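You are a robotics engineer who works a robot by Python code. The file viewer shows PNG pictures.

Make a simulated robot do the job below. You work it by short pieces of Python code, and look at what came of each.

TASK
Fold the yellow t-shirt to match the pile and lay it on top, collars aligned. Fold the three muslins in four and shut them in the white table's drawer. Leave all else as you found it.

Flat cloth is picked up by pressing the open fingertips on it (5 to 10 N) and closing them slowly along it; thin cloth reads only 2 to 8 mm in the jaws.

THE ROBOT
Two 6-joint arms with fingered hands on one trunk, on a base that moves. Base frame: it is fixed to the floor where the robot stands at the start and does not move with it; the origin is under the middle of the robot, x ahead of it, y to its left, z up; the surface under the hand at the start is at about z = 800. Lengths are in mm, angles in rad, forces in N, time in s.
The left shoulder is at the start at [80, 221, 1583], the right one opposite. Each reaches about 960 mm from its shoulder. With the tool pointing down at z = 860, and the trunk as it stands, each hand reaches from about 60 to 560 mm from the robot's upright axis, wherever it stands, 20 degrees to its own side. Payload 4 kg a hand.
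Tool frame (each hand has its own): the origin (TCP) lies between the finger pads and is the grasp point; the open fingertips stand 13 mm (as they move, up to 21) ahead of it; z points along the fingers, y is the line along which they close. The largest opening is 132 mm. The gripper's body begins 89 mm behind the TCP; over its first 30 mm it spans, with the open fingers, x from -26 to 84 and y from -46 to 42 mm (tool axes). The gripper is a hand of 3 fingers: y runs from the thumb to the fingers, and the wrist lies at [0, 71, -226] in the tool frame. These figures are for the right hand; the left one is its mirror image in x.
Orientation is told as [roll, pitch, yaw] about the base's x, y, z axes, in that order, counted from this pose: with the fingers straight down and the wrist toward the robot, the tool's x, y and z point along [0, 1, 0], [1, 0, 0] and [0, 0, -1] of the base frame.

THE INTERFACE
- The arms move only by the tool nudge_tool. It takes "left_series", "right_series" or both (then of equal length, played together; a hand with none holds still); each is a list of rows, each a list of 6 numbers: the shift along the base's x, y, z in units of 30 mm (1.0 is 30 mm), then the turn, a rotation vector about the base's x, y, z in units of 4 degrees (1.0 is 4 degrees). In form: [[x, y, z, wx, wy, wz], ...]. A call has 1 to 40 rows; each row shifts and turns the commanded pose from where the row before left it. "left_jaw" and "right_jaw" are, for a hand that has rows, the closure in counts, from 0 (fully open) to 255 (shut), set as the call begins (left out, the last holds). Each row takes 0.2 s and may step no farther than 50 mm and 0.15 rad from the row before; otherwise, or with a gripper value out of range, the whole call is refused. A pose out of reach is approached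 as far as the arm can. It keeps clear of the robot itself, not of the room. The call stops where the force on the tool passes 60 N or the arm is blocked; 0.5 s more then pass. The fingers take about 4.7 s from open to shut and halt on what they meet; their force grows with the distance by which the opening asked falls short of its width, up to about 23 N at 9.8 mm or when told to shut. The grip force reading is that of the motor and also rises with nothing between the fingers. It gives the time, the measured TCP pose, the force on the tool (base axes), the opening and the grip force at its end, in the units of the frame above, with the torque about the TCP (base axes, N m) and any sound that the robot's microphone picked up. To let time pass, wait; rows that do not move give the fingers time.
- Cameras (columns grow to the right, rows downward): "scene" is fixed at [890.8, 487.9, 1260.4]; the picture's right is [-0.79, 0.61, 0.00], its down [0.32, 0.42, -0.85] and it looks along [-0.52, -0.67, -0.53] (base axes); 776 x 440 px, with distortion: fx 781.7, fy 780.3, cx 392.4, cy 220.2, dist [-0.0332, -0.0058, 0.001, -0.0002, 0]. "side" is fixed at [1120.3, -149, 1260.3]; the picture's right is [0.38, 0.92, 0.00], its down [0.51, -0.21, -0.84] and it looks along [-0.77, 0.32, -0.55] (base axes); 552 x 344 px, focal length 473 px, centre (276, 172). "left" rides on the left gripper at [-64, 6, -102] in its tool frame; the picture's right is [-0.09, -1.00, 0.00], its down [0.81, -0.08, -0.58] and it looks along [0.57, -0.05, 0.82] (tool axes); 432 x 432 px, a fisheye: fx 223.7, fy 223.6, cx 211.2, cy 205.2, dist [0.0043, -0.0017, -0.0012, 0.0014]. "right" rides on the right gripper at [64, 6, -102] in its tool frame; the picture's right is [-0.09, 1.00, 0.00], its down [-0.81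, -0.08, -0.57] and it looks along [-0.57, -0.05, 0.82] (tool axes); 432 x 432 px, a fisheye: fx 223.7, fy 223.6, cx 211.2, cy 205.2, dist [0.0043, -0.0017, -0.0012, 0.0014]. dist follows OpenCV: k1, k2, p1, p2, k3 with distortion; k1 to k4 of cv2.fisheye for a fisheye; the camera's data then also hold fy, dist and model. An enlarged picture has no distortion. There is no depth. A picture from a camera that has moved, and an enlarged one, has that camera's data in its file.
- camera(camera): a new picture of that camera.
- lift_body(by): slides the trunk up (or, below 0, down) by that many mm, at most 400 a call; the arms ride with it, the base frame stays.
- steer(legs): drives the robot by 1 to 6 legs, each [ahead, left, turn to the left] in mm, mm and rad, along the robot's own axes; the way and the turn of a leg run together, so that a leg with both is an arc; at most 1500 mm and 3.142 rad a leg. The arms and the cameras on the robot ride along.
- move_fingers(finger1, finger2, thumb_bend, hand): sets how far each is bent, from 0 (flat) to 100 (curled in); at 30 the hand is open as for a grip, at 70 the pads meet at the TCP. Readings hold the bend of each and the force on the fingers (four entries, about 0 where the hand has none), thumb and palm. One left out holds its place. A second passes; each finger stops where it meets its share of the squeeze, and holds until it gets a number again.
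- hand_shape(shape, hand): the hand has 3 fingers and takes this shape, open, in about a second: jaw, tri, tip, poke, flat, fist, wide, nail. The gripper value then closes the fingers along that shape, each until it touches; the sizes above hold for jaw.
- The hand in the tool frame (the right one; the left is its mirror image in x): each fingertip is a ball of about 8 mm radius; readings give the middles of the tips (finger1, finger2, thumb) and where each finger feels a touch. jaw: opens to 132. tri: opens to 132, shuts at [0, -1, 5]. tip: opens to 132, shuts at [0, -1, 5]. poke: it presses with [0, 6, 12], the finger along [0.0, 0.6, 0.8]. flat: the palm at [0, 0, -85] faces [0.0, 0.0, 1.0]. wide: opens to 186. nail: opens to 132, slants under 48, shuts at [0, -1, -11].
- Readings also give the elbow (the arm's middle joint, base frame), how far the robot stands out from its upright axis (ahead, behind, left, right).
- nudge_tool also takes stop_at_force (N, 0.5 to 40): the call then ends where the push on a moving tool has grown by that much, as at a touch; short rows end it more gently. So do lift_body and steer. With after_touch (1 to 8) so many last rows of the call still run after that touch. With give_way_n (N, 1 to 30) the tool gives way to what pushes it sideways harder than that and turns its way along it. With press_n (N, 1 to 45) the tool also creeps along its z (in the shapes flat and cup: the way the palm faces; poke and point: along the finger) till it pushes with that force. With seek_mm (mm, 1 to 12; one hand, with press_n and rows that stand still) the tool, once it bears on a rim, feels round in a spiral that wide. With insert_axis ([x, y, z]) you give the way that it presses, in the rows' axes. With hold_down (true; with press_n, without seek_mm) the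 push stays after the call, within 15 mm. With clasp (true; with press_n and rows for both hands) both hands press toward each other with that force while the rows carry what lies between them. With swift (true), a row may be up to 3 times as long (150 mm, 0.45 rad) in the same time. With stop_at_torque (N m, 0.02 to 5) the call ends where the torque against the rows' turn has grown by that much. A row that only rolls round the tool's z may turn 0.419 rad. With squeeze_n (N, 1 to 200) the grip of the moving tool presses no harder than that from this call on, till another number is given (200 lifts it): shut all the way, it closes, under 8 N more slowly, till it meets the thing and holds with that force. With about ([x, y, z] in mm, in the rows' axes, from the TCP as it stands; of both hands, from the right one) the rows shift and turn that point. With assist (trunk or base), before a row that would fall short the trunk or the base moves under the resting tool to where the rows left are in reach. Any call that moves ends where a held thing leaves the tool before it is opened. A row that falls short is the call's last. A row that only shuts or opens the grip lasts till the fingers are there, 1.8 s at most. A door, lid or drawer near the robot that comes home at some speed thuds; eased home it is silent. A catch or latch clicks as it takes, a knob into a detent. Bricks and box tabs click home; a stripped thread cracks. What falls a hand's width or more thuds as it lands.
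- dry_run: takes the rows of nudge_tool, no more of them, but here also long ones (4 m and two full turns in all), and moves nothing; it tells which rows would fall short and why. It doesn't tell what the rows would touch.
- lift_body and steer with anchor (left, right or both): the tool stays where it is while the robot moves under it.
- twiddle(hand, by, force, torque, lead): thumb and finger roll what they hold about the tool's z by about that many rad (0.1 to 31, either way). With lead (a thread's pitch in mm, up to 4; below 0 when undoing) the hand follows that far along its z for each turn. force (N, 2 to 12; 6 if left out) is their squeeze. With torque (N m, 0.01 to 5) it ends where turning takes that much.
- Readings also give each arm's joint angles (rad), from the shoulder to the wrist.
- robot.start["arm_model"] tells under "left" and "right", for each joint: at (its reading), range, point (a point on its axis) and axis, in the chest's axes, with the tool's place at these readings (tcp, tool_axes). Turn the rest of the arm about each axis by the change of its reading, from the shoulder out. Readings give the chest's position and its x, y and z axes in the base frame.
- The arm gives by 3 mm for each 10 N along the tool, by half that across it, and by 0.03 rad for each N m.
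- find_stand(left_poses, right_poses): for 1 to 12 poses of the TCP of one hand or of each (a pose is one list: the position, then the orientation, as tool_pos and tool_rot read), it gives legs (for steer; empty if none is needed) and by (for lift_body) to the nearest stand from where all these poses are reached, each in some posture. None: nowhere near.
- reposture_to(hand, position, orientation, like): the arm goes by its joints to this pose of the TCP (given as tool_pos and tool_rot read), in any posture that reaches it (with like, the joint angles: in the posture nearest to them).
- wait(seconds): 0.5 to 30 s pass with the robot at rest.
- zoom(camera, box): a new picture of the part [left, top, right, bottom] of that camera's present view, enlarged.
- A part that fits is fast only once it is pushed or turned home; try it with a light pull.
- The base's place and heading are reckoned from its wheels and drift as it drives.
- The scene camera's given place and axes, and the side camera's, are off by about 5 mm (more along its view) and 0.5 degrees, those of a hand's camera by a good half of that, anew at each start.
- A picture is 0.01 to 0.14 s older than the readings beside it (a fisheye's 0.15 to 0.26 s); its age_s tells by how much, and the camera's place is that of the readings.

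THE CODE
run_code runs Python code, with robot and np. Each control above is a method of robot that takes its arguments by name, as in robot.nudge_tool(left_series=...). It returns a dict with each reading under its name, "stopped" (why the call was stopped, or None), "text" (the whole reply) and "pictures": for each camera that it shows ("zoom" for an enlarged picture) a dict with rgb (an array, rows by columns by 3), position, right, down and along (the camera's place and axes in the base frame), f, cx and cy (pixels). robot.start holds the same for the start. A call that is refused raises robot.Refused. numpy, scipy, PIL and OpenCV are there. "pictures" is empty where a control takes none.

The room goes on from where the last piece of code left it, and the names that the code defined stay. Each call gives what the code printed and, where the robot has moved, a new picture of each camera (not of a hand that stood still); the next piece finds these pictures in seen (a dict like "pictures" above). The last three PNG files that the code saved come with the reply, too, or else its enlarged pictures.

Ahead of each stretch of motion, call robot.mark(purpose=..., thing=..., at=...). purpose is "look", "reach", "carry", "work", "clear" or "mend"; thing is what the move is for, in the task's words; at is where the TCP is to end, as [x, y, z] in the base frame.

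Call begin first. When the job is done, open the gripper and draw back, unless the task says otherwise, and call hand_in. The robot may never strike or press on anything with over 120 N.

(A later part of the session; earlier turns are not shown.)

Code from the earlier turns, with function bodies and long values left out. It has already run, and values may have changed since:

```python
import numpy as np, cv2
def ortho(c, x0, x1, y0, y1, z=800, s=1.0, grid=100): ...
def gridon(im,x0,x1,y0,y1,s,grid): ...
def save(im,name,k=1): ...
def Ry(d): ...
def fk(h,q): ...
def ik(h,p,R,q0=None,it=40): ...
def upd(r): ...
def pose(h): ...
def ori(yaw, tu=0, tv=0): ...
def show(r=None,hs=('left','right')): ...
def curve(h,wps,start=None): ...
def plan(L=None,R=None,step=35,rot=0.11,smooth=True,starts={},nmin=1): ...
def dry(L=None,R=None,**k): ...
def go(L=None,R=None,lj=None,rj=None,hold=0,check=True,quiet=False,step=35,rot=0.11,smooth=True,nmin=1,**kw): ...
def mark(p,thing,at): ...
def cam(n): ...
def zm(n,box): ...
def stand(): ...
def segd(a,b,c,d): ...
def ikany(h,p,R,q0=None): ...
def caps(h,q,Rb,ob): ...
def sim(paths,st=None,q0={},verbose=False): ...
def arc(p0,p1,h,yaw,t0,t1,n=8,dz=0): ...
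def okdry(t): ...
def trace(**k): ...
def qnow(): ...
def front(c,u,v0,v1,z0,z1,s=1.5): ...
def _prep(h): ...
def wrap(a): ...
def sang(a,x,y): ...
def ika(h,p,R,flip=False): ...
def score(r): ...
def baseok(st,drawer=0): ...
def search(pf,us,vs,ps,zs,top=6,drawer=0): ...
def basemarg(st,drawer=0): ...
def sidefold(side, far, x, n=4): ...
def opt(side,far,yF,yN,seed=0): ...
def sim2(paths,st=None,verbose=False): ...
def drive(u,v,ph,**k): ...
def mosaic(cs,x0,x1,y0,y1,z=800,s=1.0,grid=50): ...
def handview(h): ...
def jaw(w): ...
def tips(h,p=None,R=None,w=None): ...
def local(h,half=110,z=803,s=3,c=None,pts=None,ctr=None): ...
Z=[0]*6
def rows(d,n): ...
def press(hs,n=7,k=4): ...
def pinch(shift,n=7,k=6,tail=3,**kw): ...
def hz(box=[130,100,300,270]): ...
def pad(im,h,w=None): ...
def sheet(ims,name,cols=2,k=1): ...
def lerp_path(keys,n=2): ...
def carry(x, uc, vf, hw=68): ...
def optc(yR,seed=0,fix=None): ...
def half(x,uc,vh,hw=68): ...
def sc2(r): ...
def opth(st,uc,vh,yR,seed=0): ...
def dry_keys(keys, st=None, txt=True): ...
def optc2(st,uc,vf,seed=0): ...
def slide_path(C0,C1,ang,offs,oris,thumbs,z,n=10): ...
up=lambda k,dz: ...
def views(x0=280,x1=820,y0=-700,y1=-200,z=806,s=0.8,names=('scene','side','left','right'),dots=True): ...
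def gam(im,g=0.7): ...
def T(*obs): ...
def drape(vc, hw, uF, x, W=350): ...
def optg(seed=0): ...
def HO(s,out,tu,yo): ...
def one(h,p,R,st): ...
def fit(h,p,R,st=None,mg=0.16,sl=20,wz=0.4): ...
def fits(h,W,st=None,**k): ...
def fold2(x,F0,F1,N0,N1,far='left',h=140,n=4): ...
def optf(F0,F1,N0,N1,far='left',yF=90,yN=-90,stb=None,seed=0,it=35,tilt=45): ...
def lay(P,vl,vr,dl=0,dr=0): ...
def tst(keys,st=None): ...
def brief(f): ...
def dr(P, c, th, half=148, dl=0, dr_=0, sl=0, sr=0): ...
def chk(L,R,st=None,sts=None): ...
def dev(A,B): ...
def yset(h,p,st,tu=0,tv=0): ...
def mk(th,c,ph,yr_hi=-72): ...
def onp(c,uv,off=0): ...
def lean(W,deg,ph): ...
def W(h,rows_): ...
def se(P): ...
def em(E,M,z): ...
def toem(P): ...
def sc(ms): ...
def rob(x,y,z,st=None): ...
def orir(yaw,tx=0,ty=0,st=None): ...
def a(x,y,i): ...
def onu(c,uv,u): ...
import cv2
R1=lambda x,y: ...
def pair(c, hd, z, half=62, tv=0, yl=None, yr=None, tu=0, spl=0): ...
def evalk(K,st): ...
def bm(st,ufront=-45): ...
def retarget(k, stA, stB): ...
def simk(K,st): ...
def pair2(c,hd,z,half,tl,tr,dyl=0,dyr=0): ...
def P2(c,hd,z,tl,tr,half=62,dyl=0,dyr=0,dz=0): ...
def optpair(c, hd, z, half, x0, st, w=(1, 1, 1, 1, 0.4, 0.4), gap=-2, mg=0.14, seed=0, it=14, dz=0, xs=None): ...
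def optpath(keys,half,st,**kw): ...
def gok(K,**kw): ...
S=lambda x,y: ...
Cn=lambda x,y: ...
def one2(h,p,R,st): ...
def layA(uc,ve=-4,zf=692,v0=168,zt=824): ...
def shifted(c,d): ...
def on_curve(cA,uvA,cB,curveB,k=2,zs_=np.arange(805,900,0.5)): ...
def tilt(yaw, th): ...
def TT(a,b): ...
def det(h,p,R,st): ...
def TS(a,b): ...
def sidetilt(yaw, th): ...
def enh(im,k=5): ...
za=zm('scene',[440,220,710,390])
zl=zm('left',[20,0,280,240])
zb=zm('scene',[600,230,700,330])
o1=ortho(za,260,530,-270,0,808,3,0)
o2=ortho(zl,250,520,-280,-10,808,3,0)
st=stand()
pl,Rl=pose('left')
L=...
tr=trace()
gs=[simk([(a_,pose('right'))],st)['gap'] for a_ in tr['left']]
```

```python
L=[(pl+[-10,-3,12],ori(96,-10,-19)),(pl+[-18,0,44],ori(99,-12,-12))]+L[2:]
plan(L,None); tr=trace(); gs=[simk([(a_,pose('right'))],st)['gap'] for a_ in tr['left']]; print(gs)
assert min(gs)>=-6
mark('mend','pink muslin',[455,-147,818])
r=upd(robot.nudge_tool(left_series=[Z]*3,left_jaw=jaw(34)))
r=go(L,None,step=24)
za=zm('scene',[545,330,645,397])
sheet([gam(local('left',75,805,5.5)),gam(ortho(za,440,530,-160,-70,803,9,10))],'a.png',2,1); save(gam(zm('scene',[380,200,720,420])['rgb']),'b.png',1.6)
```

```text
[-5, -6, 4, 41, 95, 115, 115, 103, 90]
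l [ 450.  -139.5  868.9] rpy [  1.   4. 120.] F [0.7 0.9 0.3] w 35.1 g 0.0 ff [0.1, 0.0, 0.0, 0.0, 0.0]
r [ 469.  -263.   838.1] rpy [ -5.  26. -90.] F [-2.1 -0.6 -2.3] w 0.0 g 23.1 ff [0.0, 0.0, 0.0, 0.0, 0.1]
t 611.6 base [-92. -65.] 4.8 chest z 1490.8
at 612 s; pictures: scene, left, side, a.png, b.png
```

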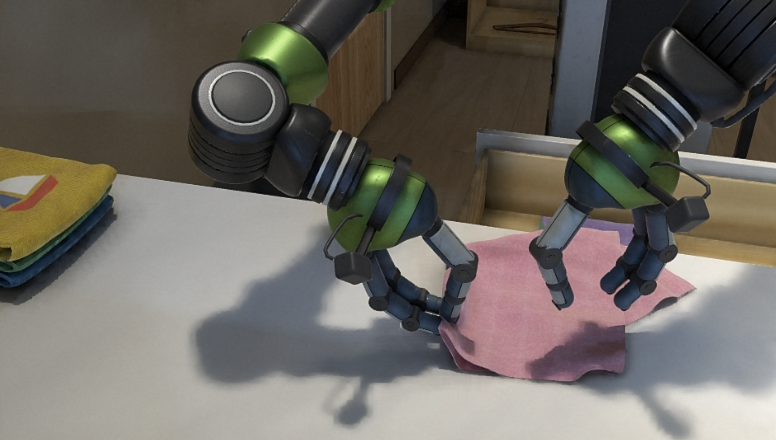

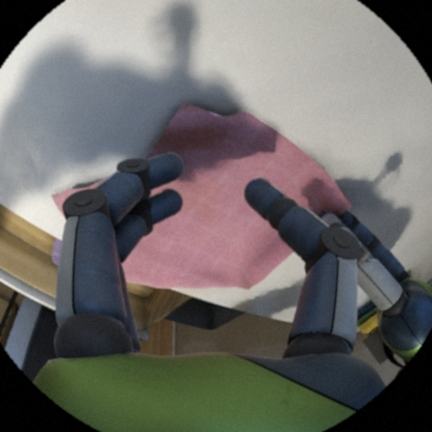

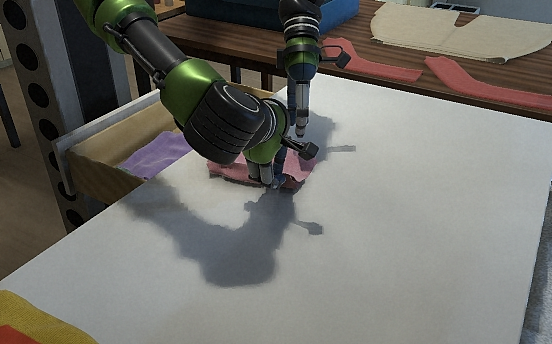

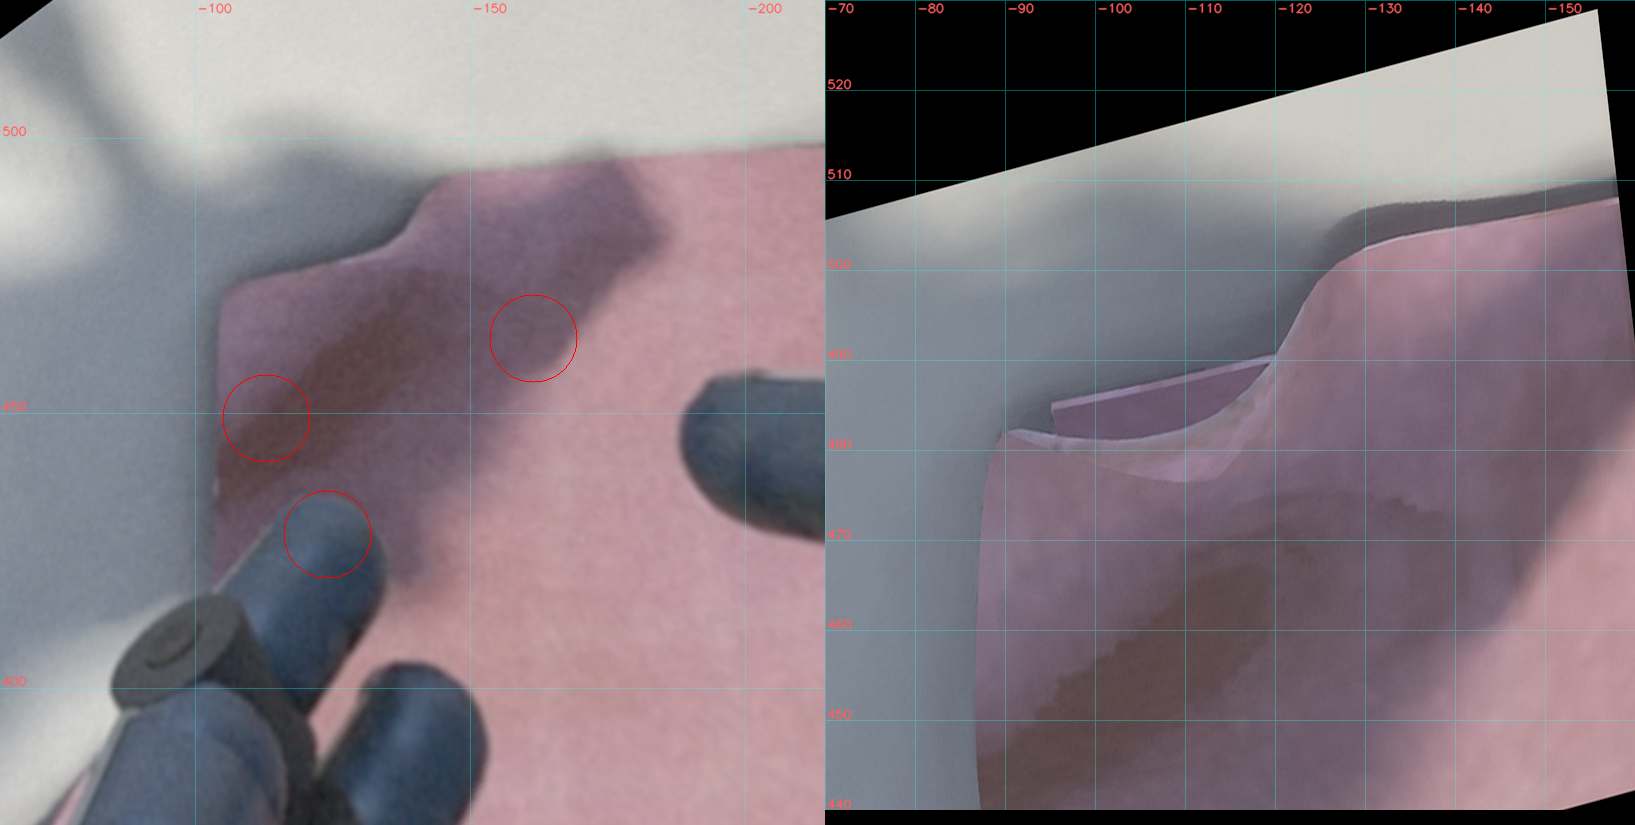

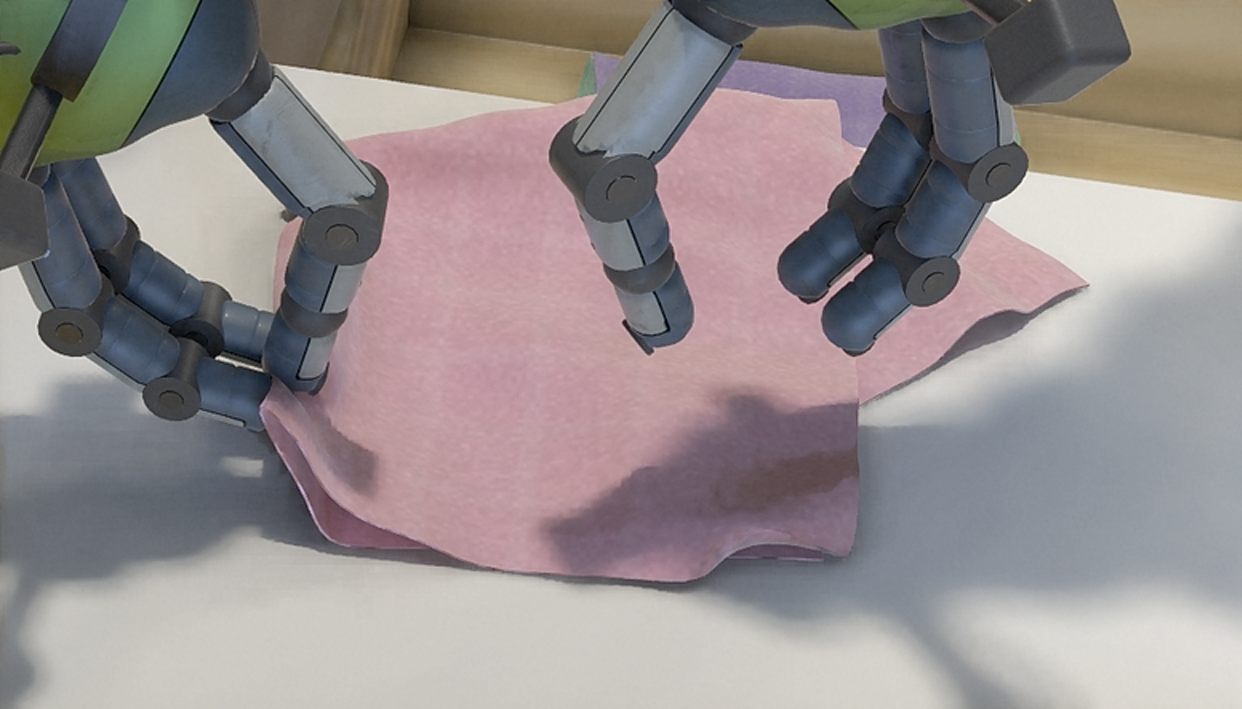

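```python
r=go([((458,-151,838),ori(120)),((460,-153,823),ori(120))],None,step=16)
r=press(['left'],8,4); show(r)
r=pinch({'left':(0,0,0)},n=8,k=2,tail=9); show(r)
r=go([((460,-152,862),ori(118,-2,3))],None,step=14)
sheet([gam(zm('left',[130,80,310,260])['rgb']),gam(zm('right',[60,70,240,250])['rgb'])],'a.png',2,2); save(gam(zm('scene',[420,250,680,410])['rgb']),'b.png',2)
```

```text
l [ 460.5 -154.3  822.3] rpy [  0.   0. 120.] F [0.6 0.4 0.8] w 35.1 g 0.0 ff [0.0, 0.1, 0.0, 0.0, 0.0]
r [ 469.3 -263.1  838. ] rpy [ -5.  26. -90.] F [-1.9 -0.7 -2.4] w 0.0 g 22.8 ff [0.0, 0.0, 0.2, 0.0, 0.0]
t 612.9 base [-92. -65.] 4.8 chest z 1490.8 
l [ 460.7 -154.5  816. ] rpy [  0.   0. 120.] F [-1.9  1.6 10.6] w 35.9 g 0.0 ff [0.0, 0.0, 0.0, 0.0, 0.0]
r [ 468.8 -263.   838.3] rpy [ -5.  26. -90.] F [-1.6 -0.4 -2.5] w 0.0 g 23.3 ff [0.0, 0.0, 0.0, 0.1, 0.0]
t 614.3 base [-92. -65.] 4.8 chest z 1490.9 
l [ 461.1 -155.3  815. ] rpy [ -0.   1. 120.] F [ 0.6 -1.9  8.2] w 0.0 g 23.0 ff [0.0, 0.0, 0.1, 0.1, 0.0]
r [ 468.8 -262.7  838.1] rpy [ -5.  26. -90.] F [-1.8  1.2 -2.8] w 0.0 g 23.2 ff [0.0, 0.0, 0.0, 0.0, 0.1]
t 618.8 base [-92. -65.] 4.8 chest z 1490.9 
l [ 458.7 -151.7  859.5] rpy [ -0.   3. 118.] F [ 0.5 -2.5 -1. ] w 0.0 g 23.1 ff [0.0, 0.0, 0.0, 0.0, 0.0]
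r [ 469.2 -262.4  838.3] rpy [ -5.  26. -90.] F [-1.9  2.3 -1.6] w 0.0 g 23.0 ff [0.0, 0.1, 0.0, 0.1, 0.1]
t 620.1 base [-92. -65.] 4.8 chest z 1490.8
at 620 s; pictures: scene, left, side, a.png, b.png
```

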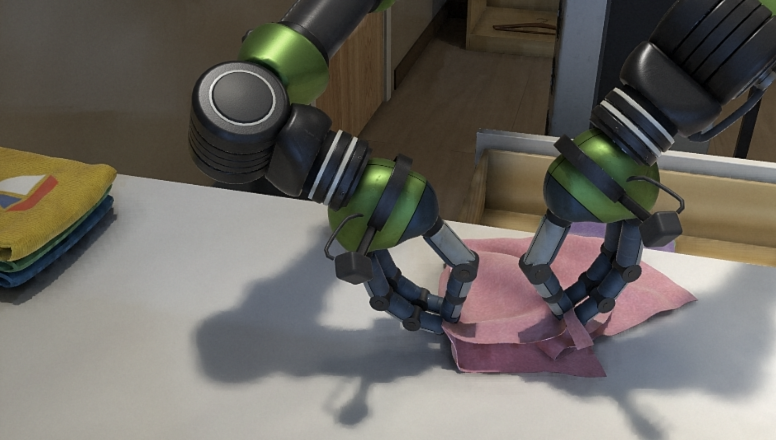

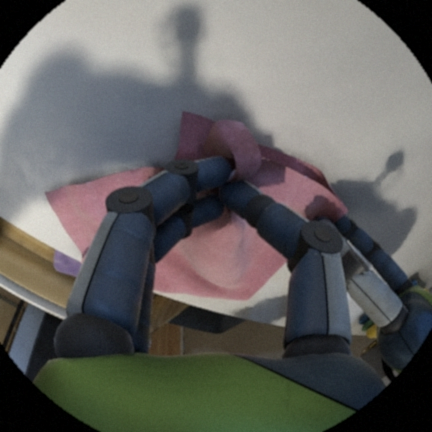

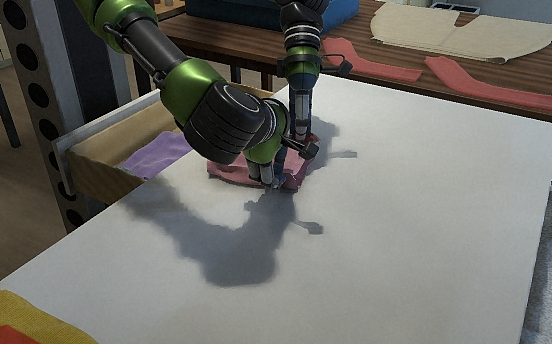

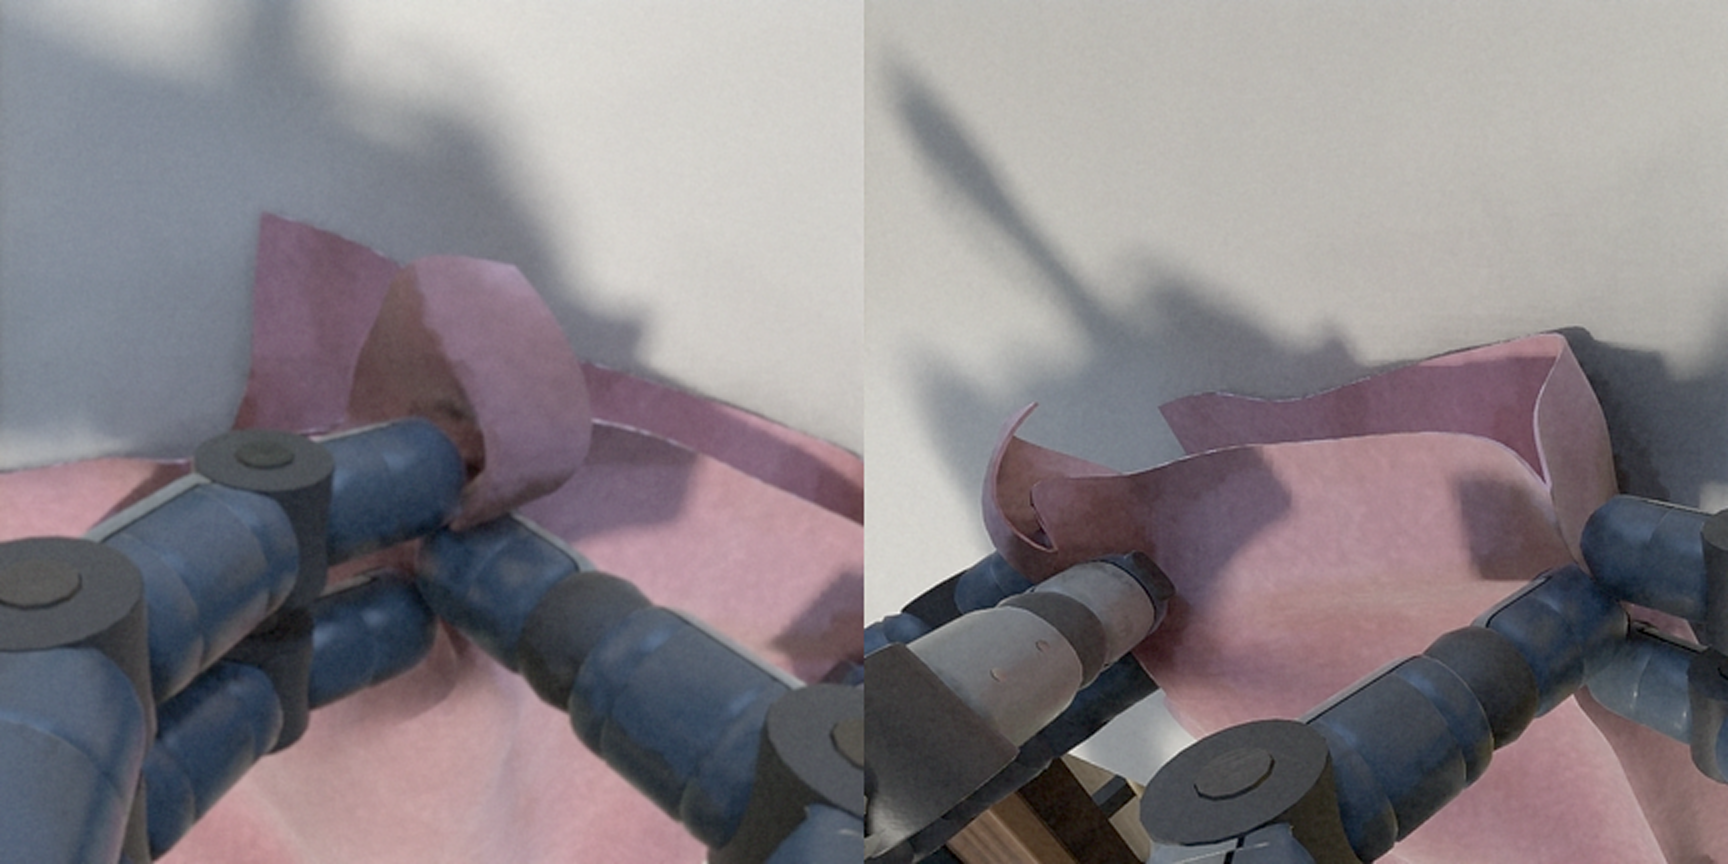

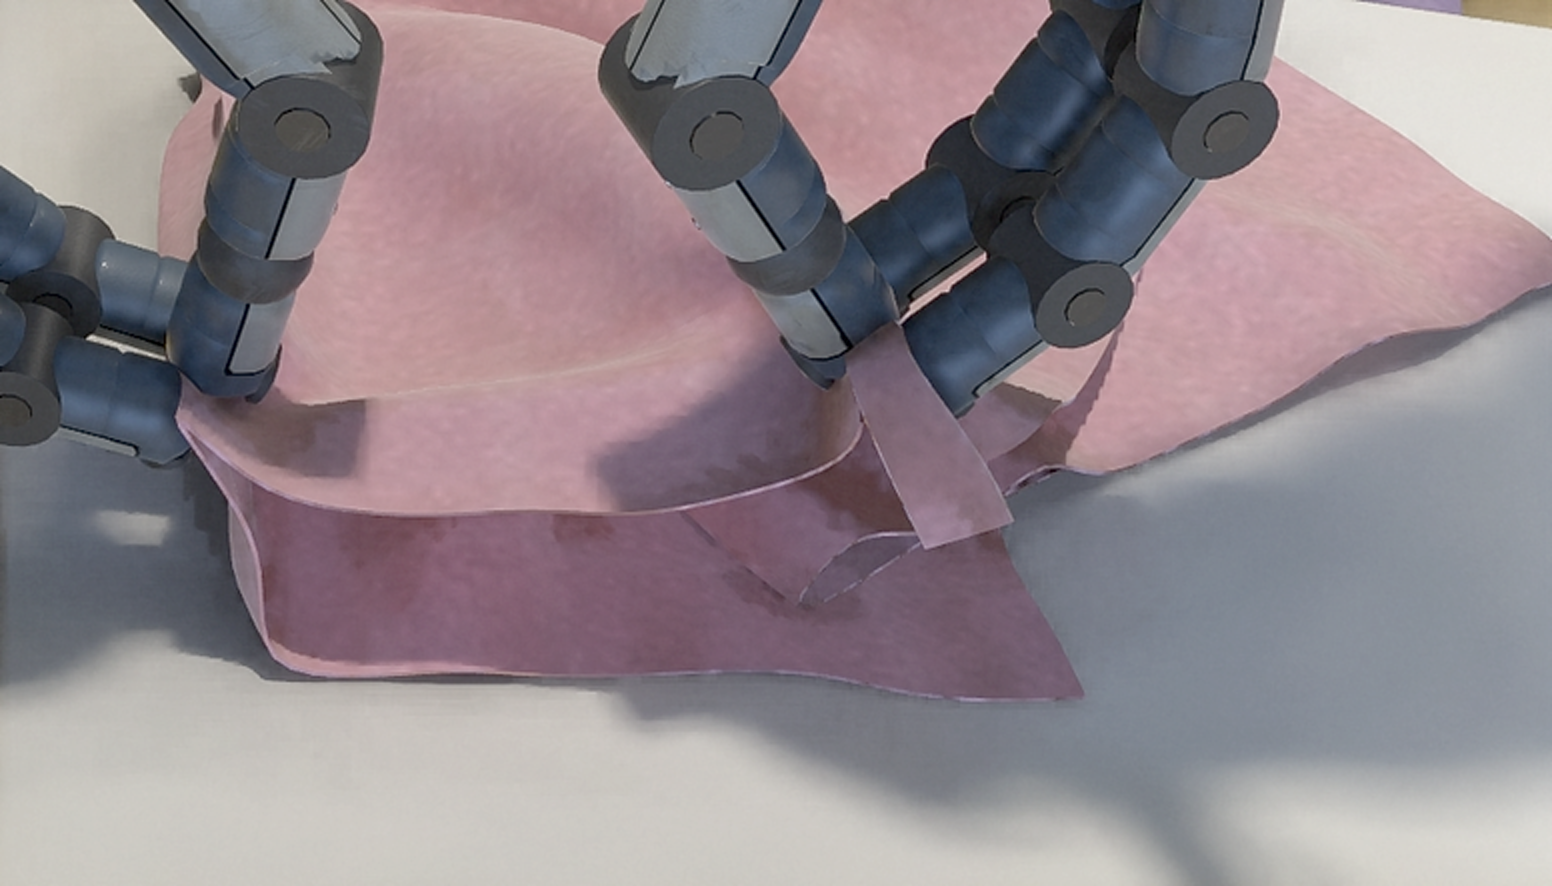

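```python
st=stand(); pr_,Rr_=pose('right')
R=[(pr_+[0,-14,8],Rr_),(pr_+[8,-18,42],ori(-90,4,-18)),((492,-235,895),ori(-90,3,-8))]
pl,Rl=pose('left')
L=[(pl+[-4,-2,2],Rl),((430,-150,880),ori(112,-6,2)),((368,-140,925),ori(102,-10,0))]
plan(L,R); print(sim2(trace()))
mark('mend','pink muslin',[368,-140,925])
r=upd(robot.nudge_tool(right_series=[Z]*4,right_jaw=jaw(26)))
r=go(L,R,step=18)
sheet([gam(cam('left')['rgb']),gam(cam('right')['rgb'])],'a.png',2,2); save(gam(zm('scene',[420,170,740,410])['rgb']),'b.png',2)
```

```text
{'slack': 22, 'marg': 0.23, 'gap': 74, 'body': 52, 'vmin': -494, 'zlow': 893}
l [ 367.6 -139.   924.1] rpy [-10.   2. 102.] F [ 1.   0.2 -0.6] w 0.0 g 22.9 ff [0.1, 0.0, 0.0, 0.0, 0.0]
r [ 491.5 -234.4  895. ] rpy [ -3.   8. -90.] F [-1.5 -0.9 -1.3] w 25.5 g 0.0 ff [0.0, 0.1, 0.0, 0.1, 0.0]
t 624.7 base [-92. -65.] 4.8 chest z 1490.8
at 625 s; pictures: scene, right, left, side, a.png, b.png
```

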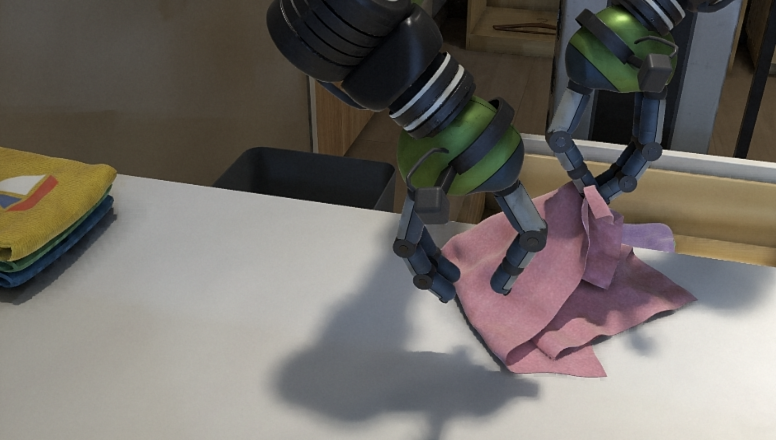

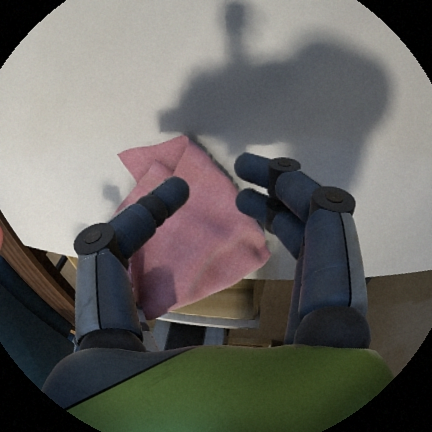

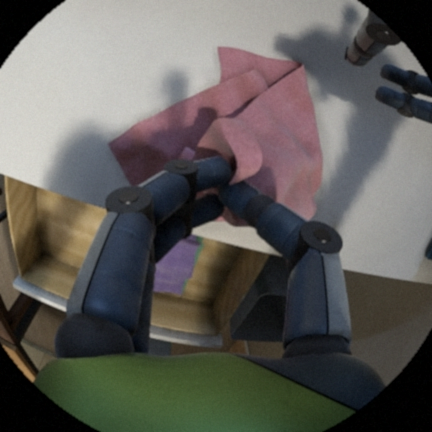

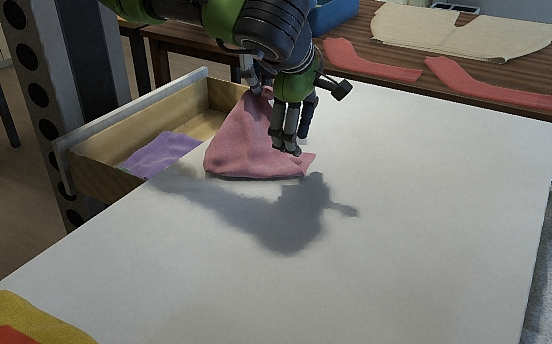

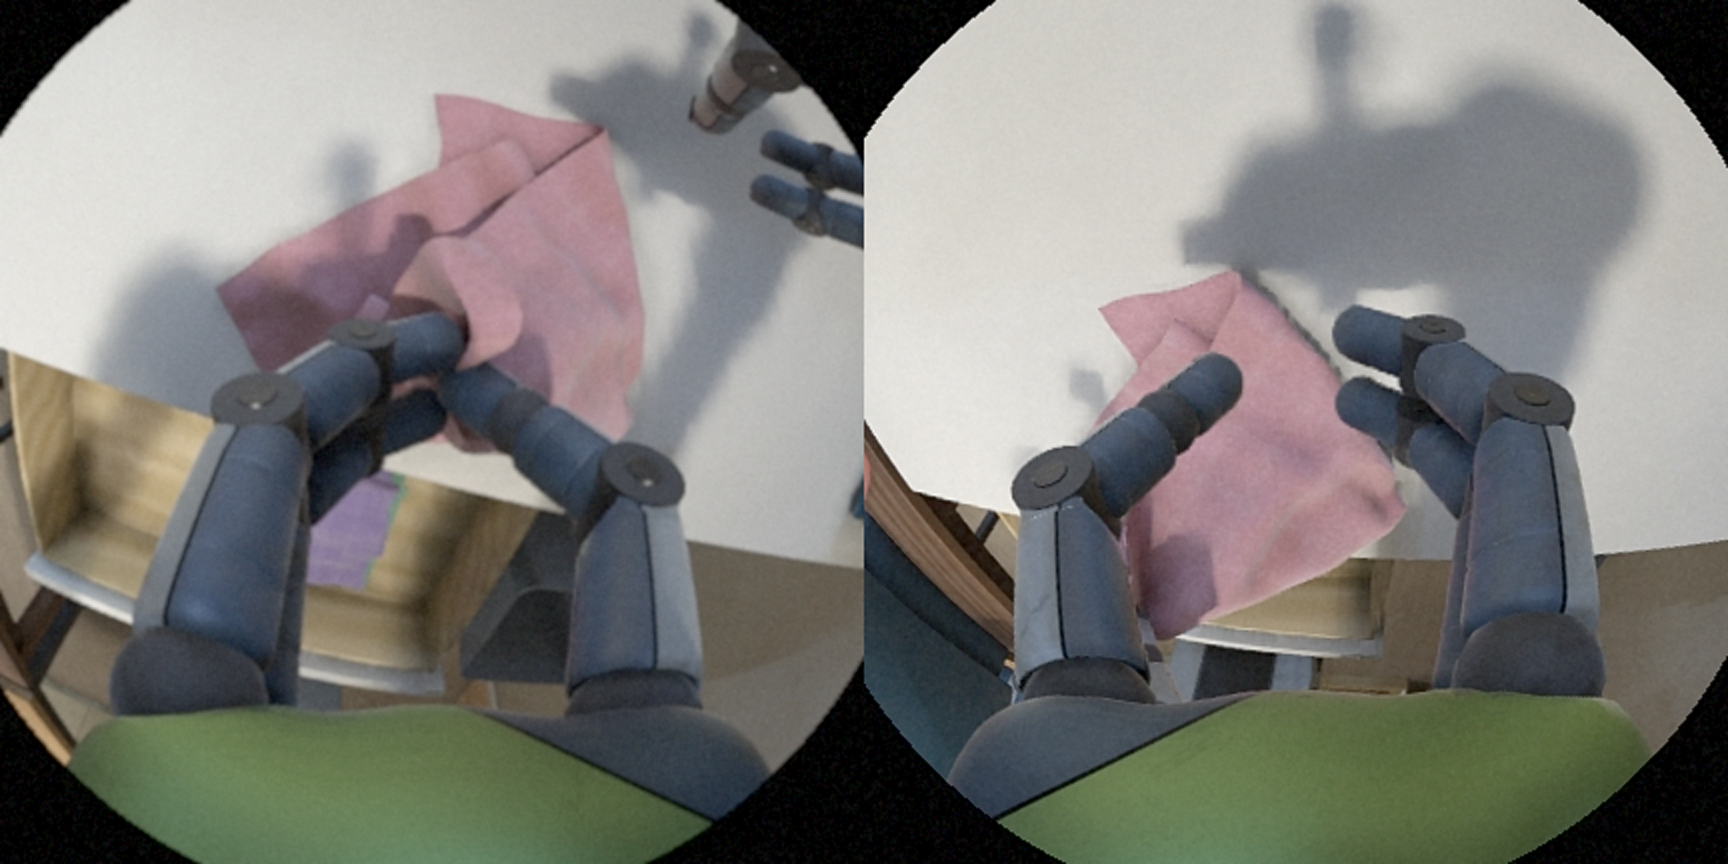

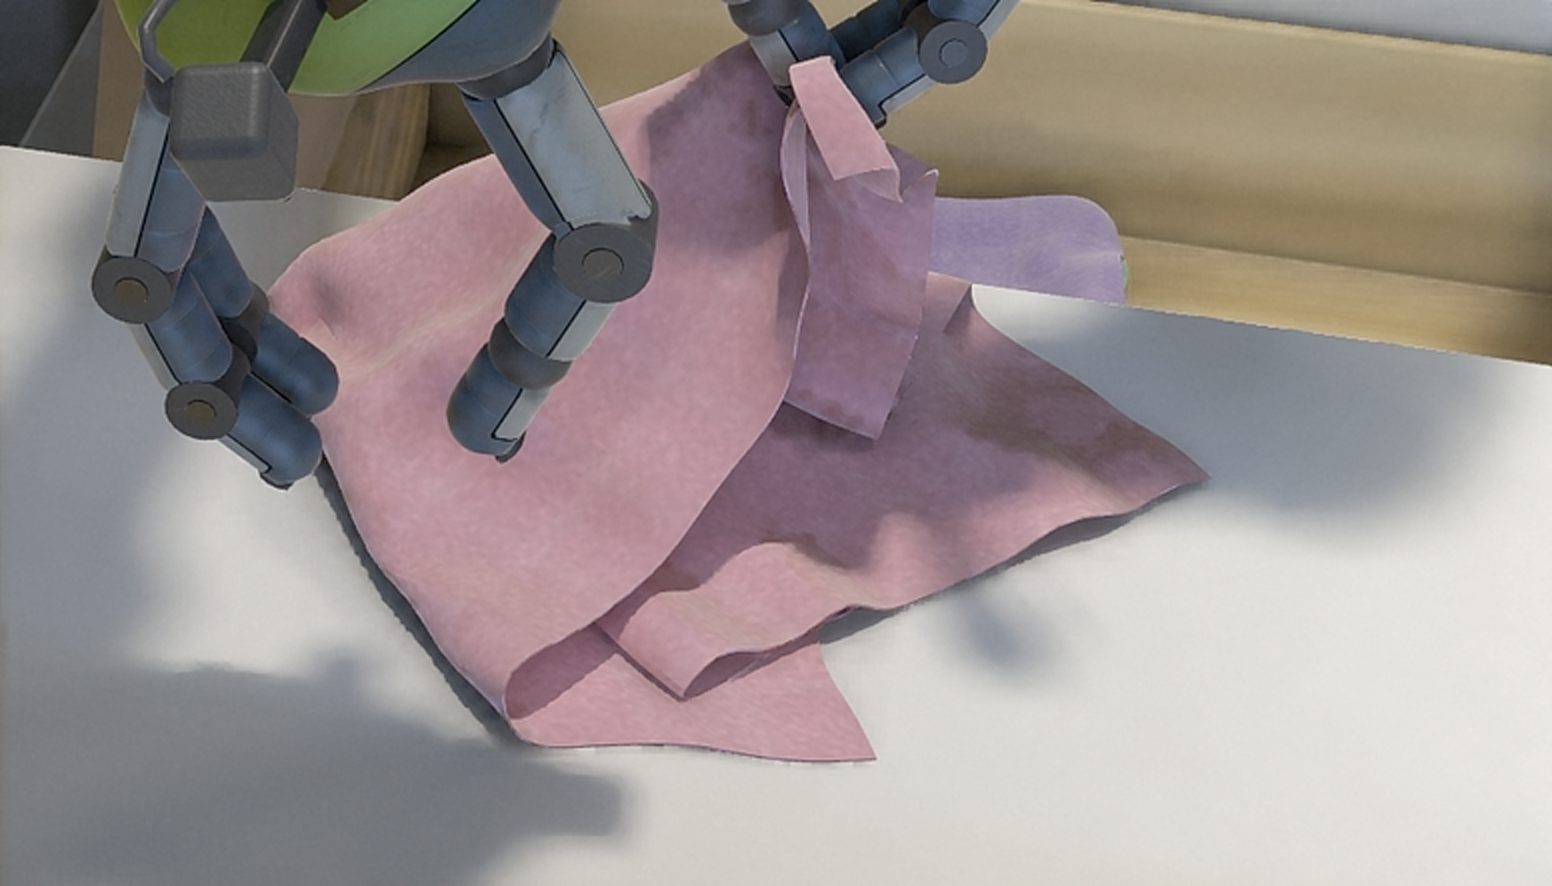

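```python
st=stand()
L=[((385,-120,1010),ori(100,-24,0)),((405,-80,1110),ori(100,-34,0)),((420,-40,1195),ori(100,-42,0))]
R=[((470,-262,915),ori(-88,-4,-12)),((420,-275,935),ori(-80,-14,-20)),((360,-250,950),sidetilt(-50,45))]
plan(L,R); print(sim2(trace()))
r=go(L,R,rj=jaw(36),step=26,hold=4)
sheet([gam(cam('right')['rgb']),gam(cam('left')['rgb'])],'a.png',2,2); sheet([gam(zm('scene',[520,0,776,380])['rgb'])[:,190:590],gam(zm('side',[200,0,400,170])['rgb'])],'b.png',2,2)
```

```text
{'slack': 90, 'marg': 0.02, 'gap': 88, 'body': 27, 'vmin': -480, 'zlow': 961}
l [ 421.   -40.3 1195.7] rpy [-41.   7.  97.] F [ 0.6  1.7 -3.7] w 0.0 g 23.0 ff [0.0, 0.0, 0.0, 0.1, 0.0]
r [ 360.  -250.7  950. ] rpy [ 45.   0. -50.] F [-2.5  0.6 -0.7] w 35.1 g 0.0 ff [0.0, 0.0, 0.0, 0.0, 0.1]
t 629.2 base [-92. -65.] 4.8 chest z 1490.8
at 631 s; pictures: scene, right, left, side, a.png, b.png
```

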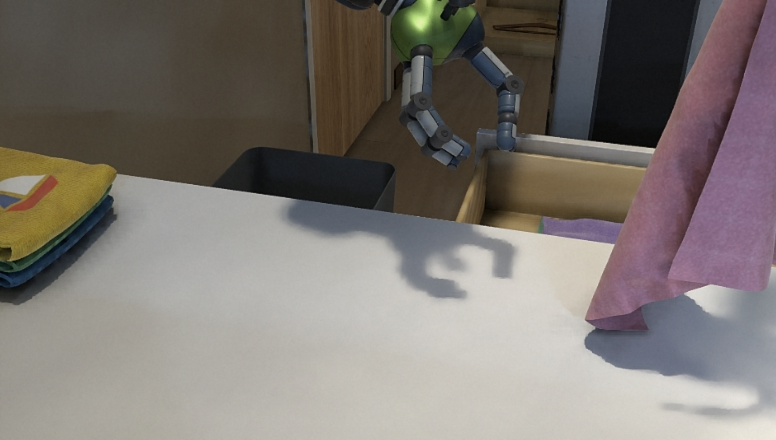

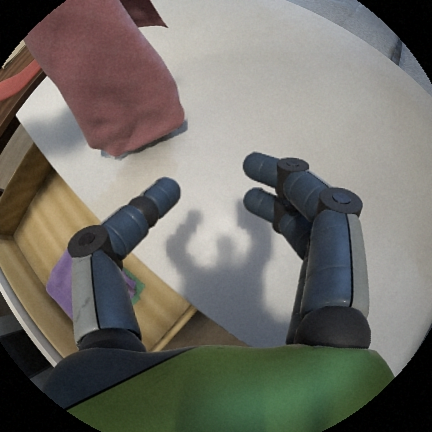

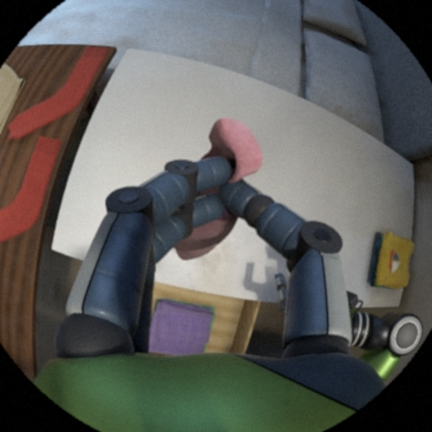

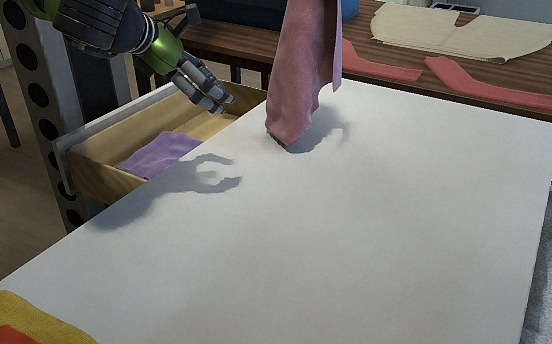

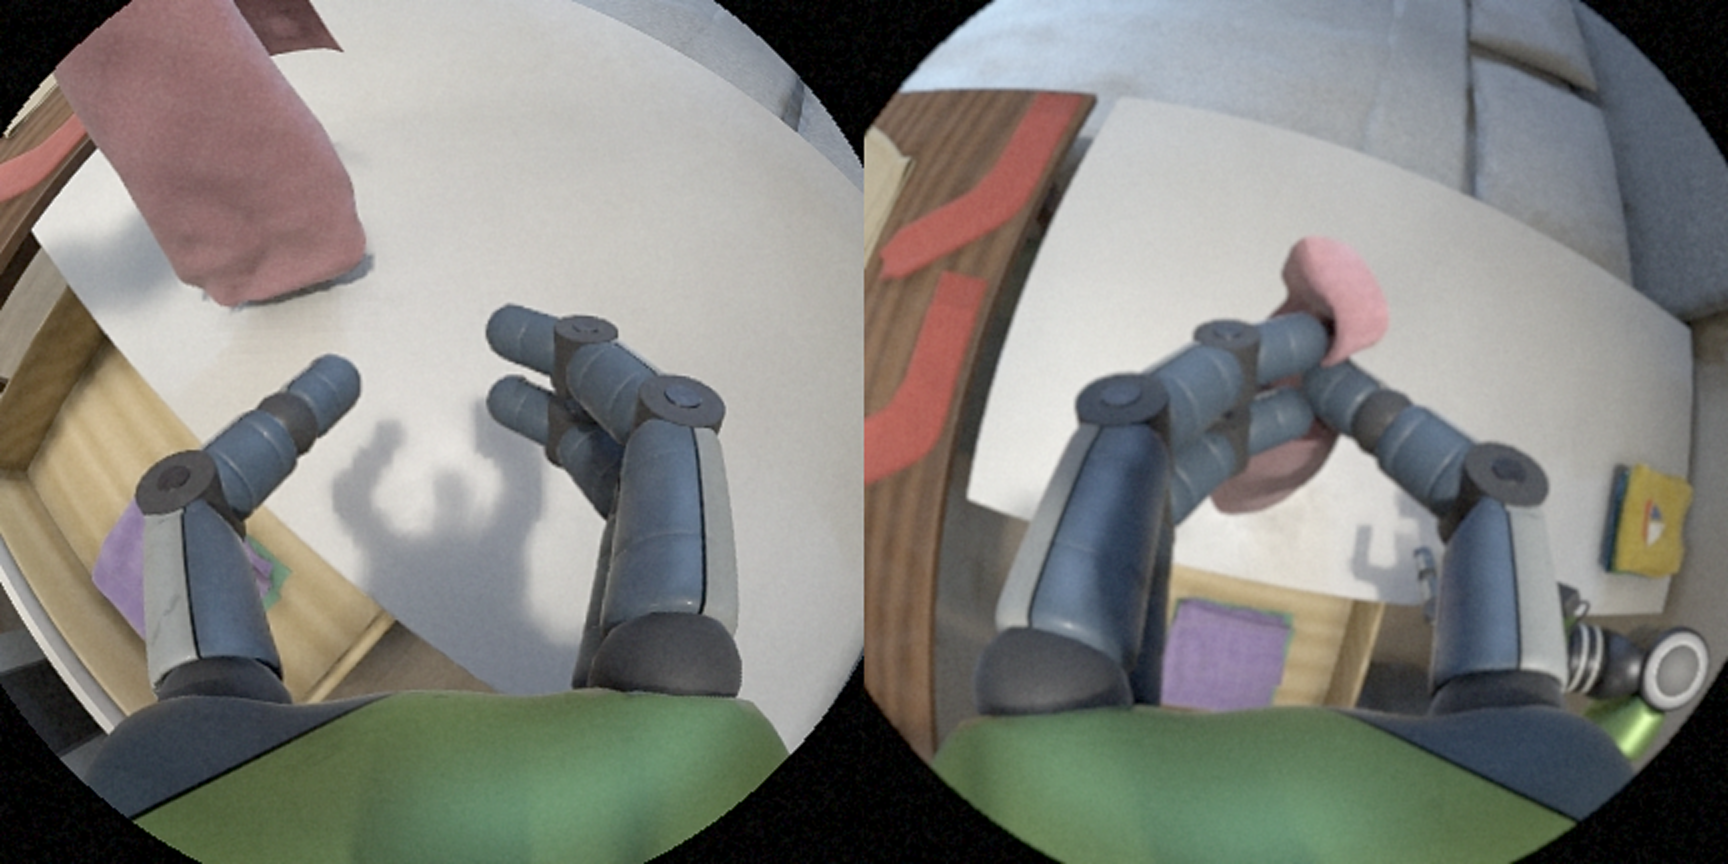

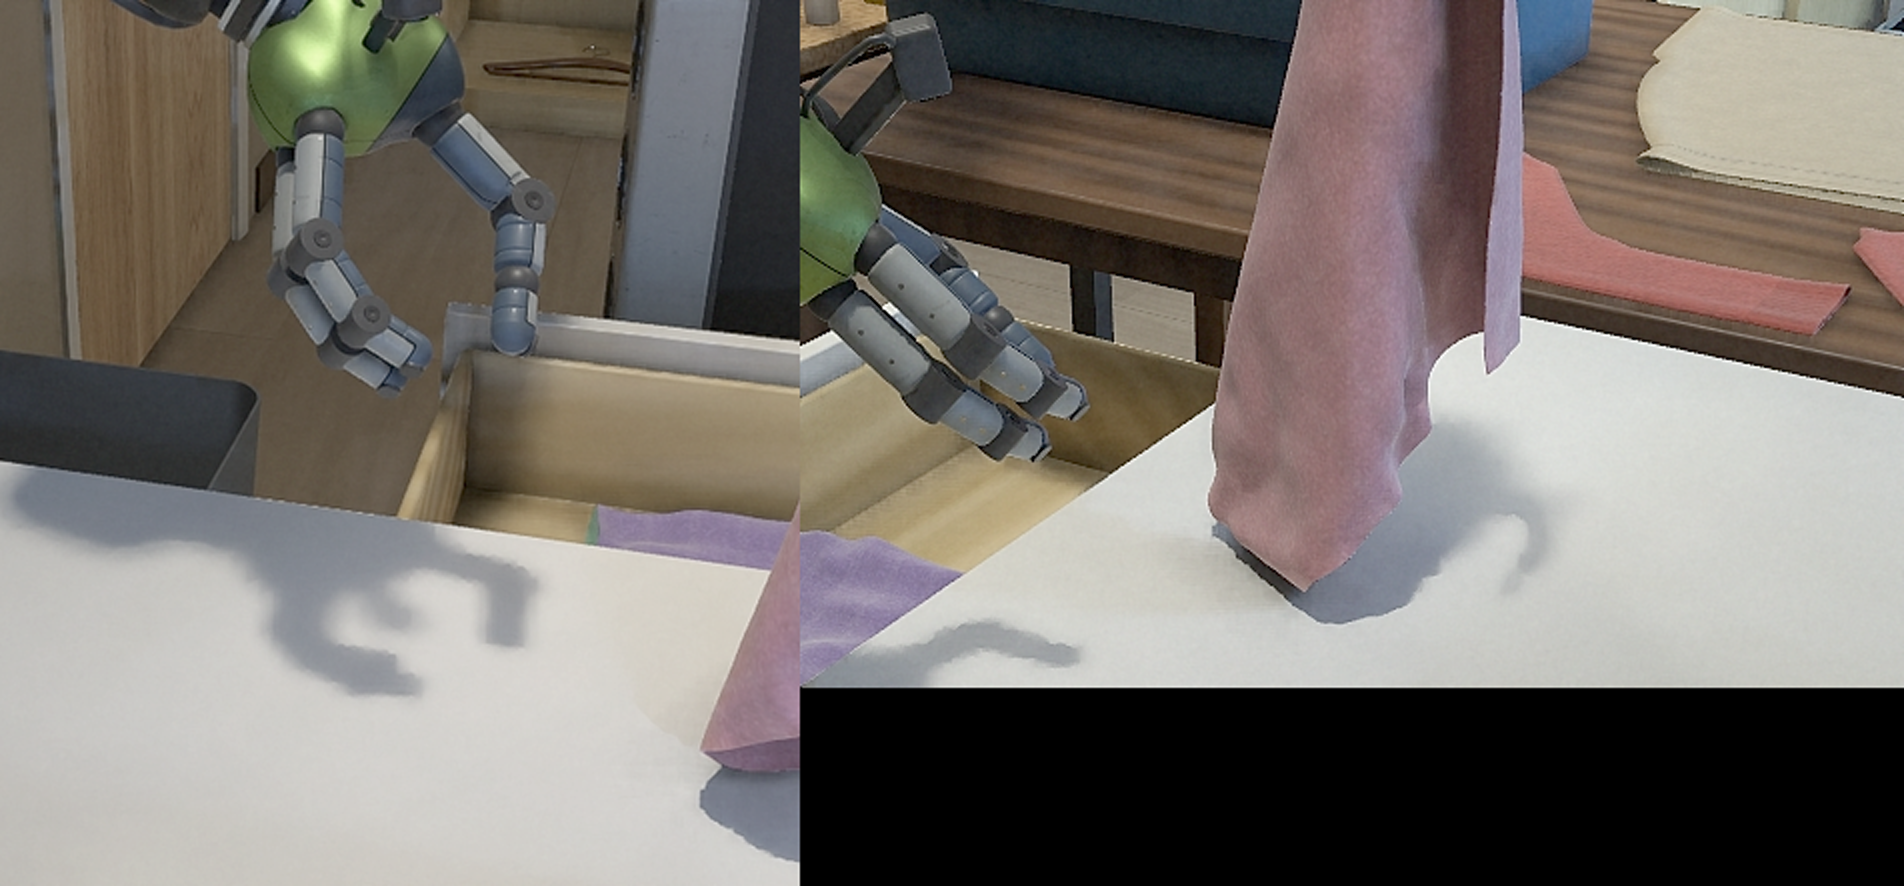

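```python
za=zm('scene',[630,170,776,320]); zb=zm('side',[305,30,365,110]); zr=zm('right',[90,0,200,60])
sheet([gam(za['rgb']),gam(zb['rgb'])],'a.png',2,1.4); save(gam(zr['rgb']),'b.png',2)
```

```text
at 632 s; pictures: a.png, b.png
```

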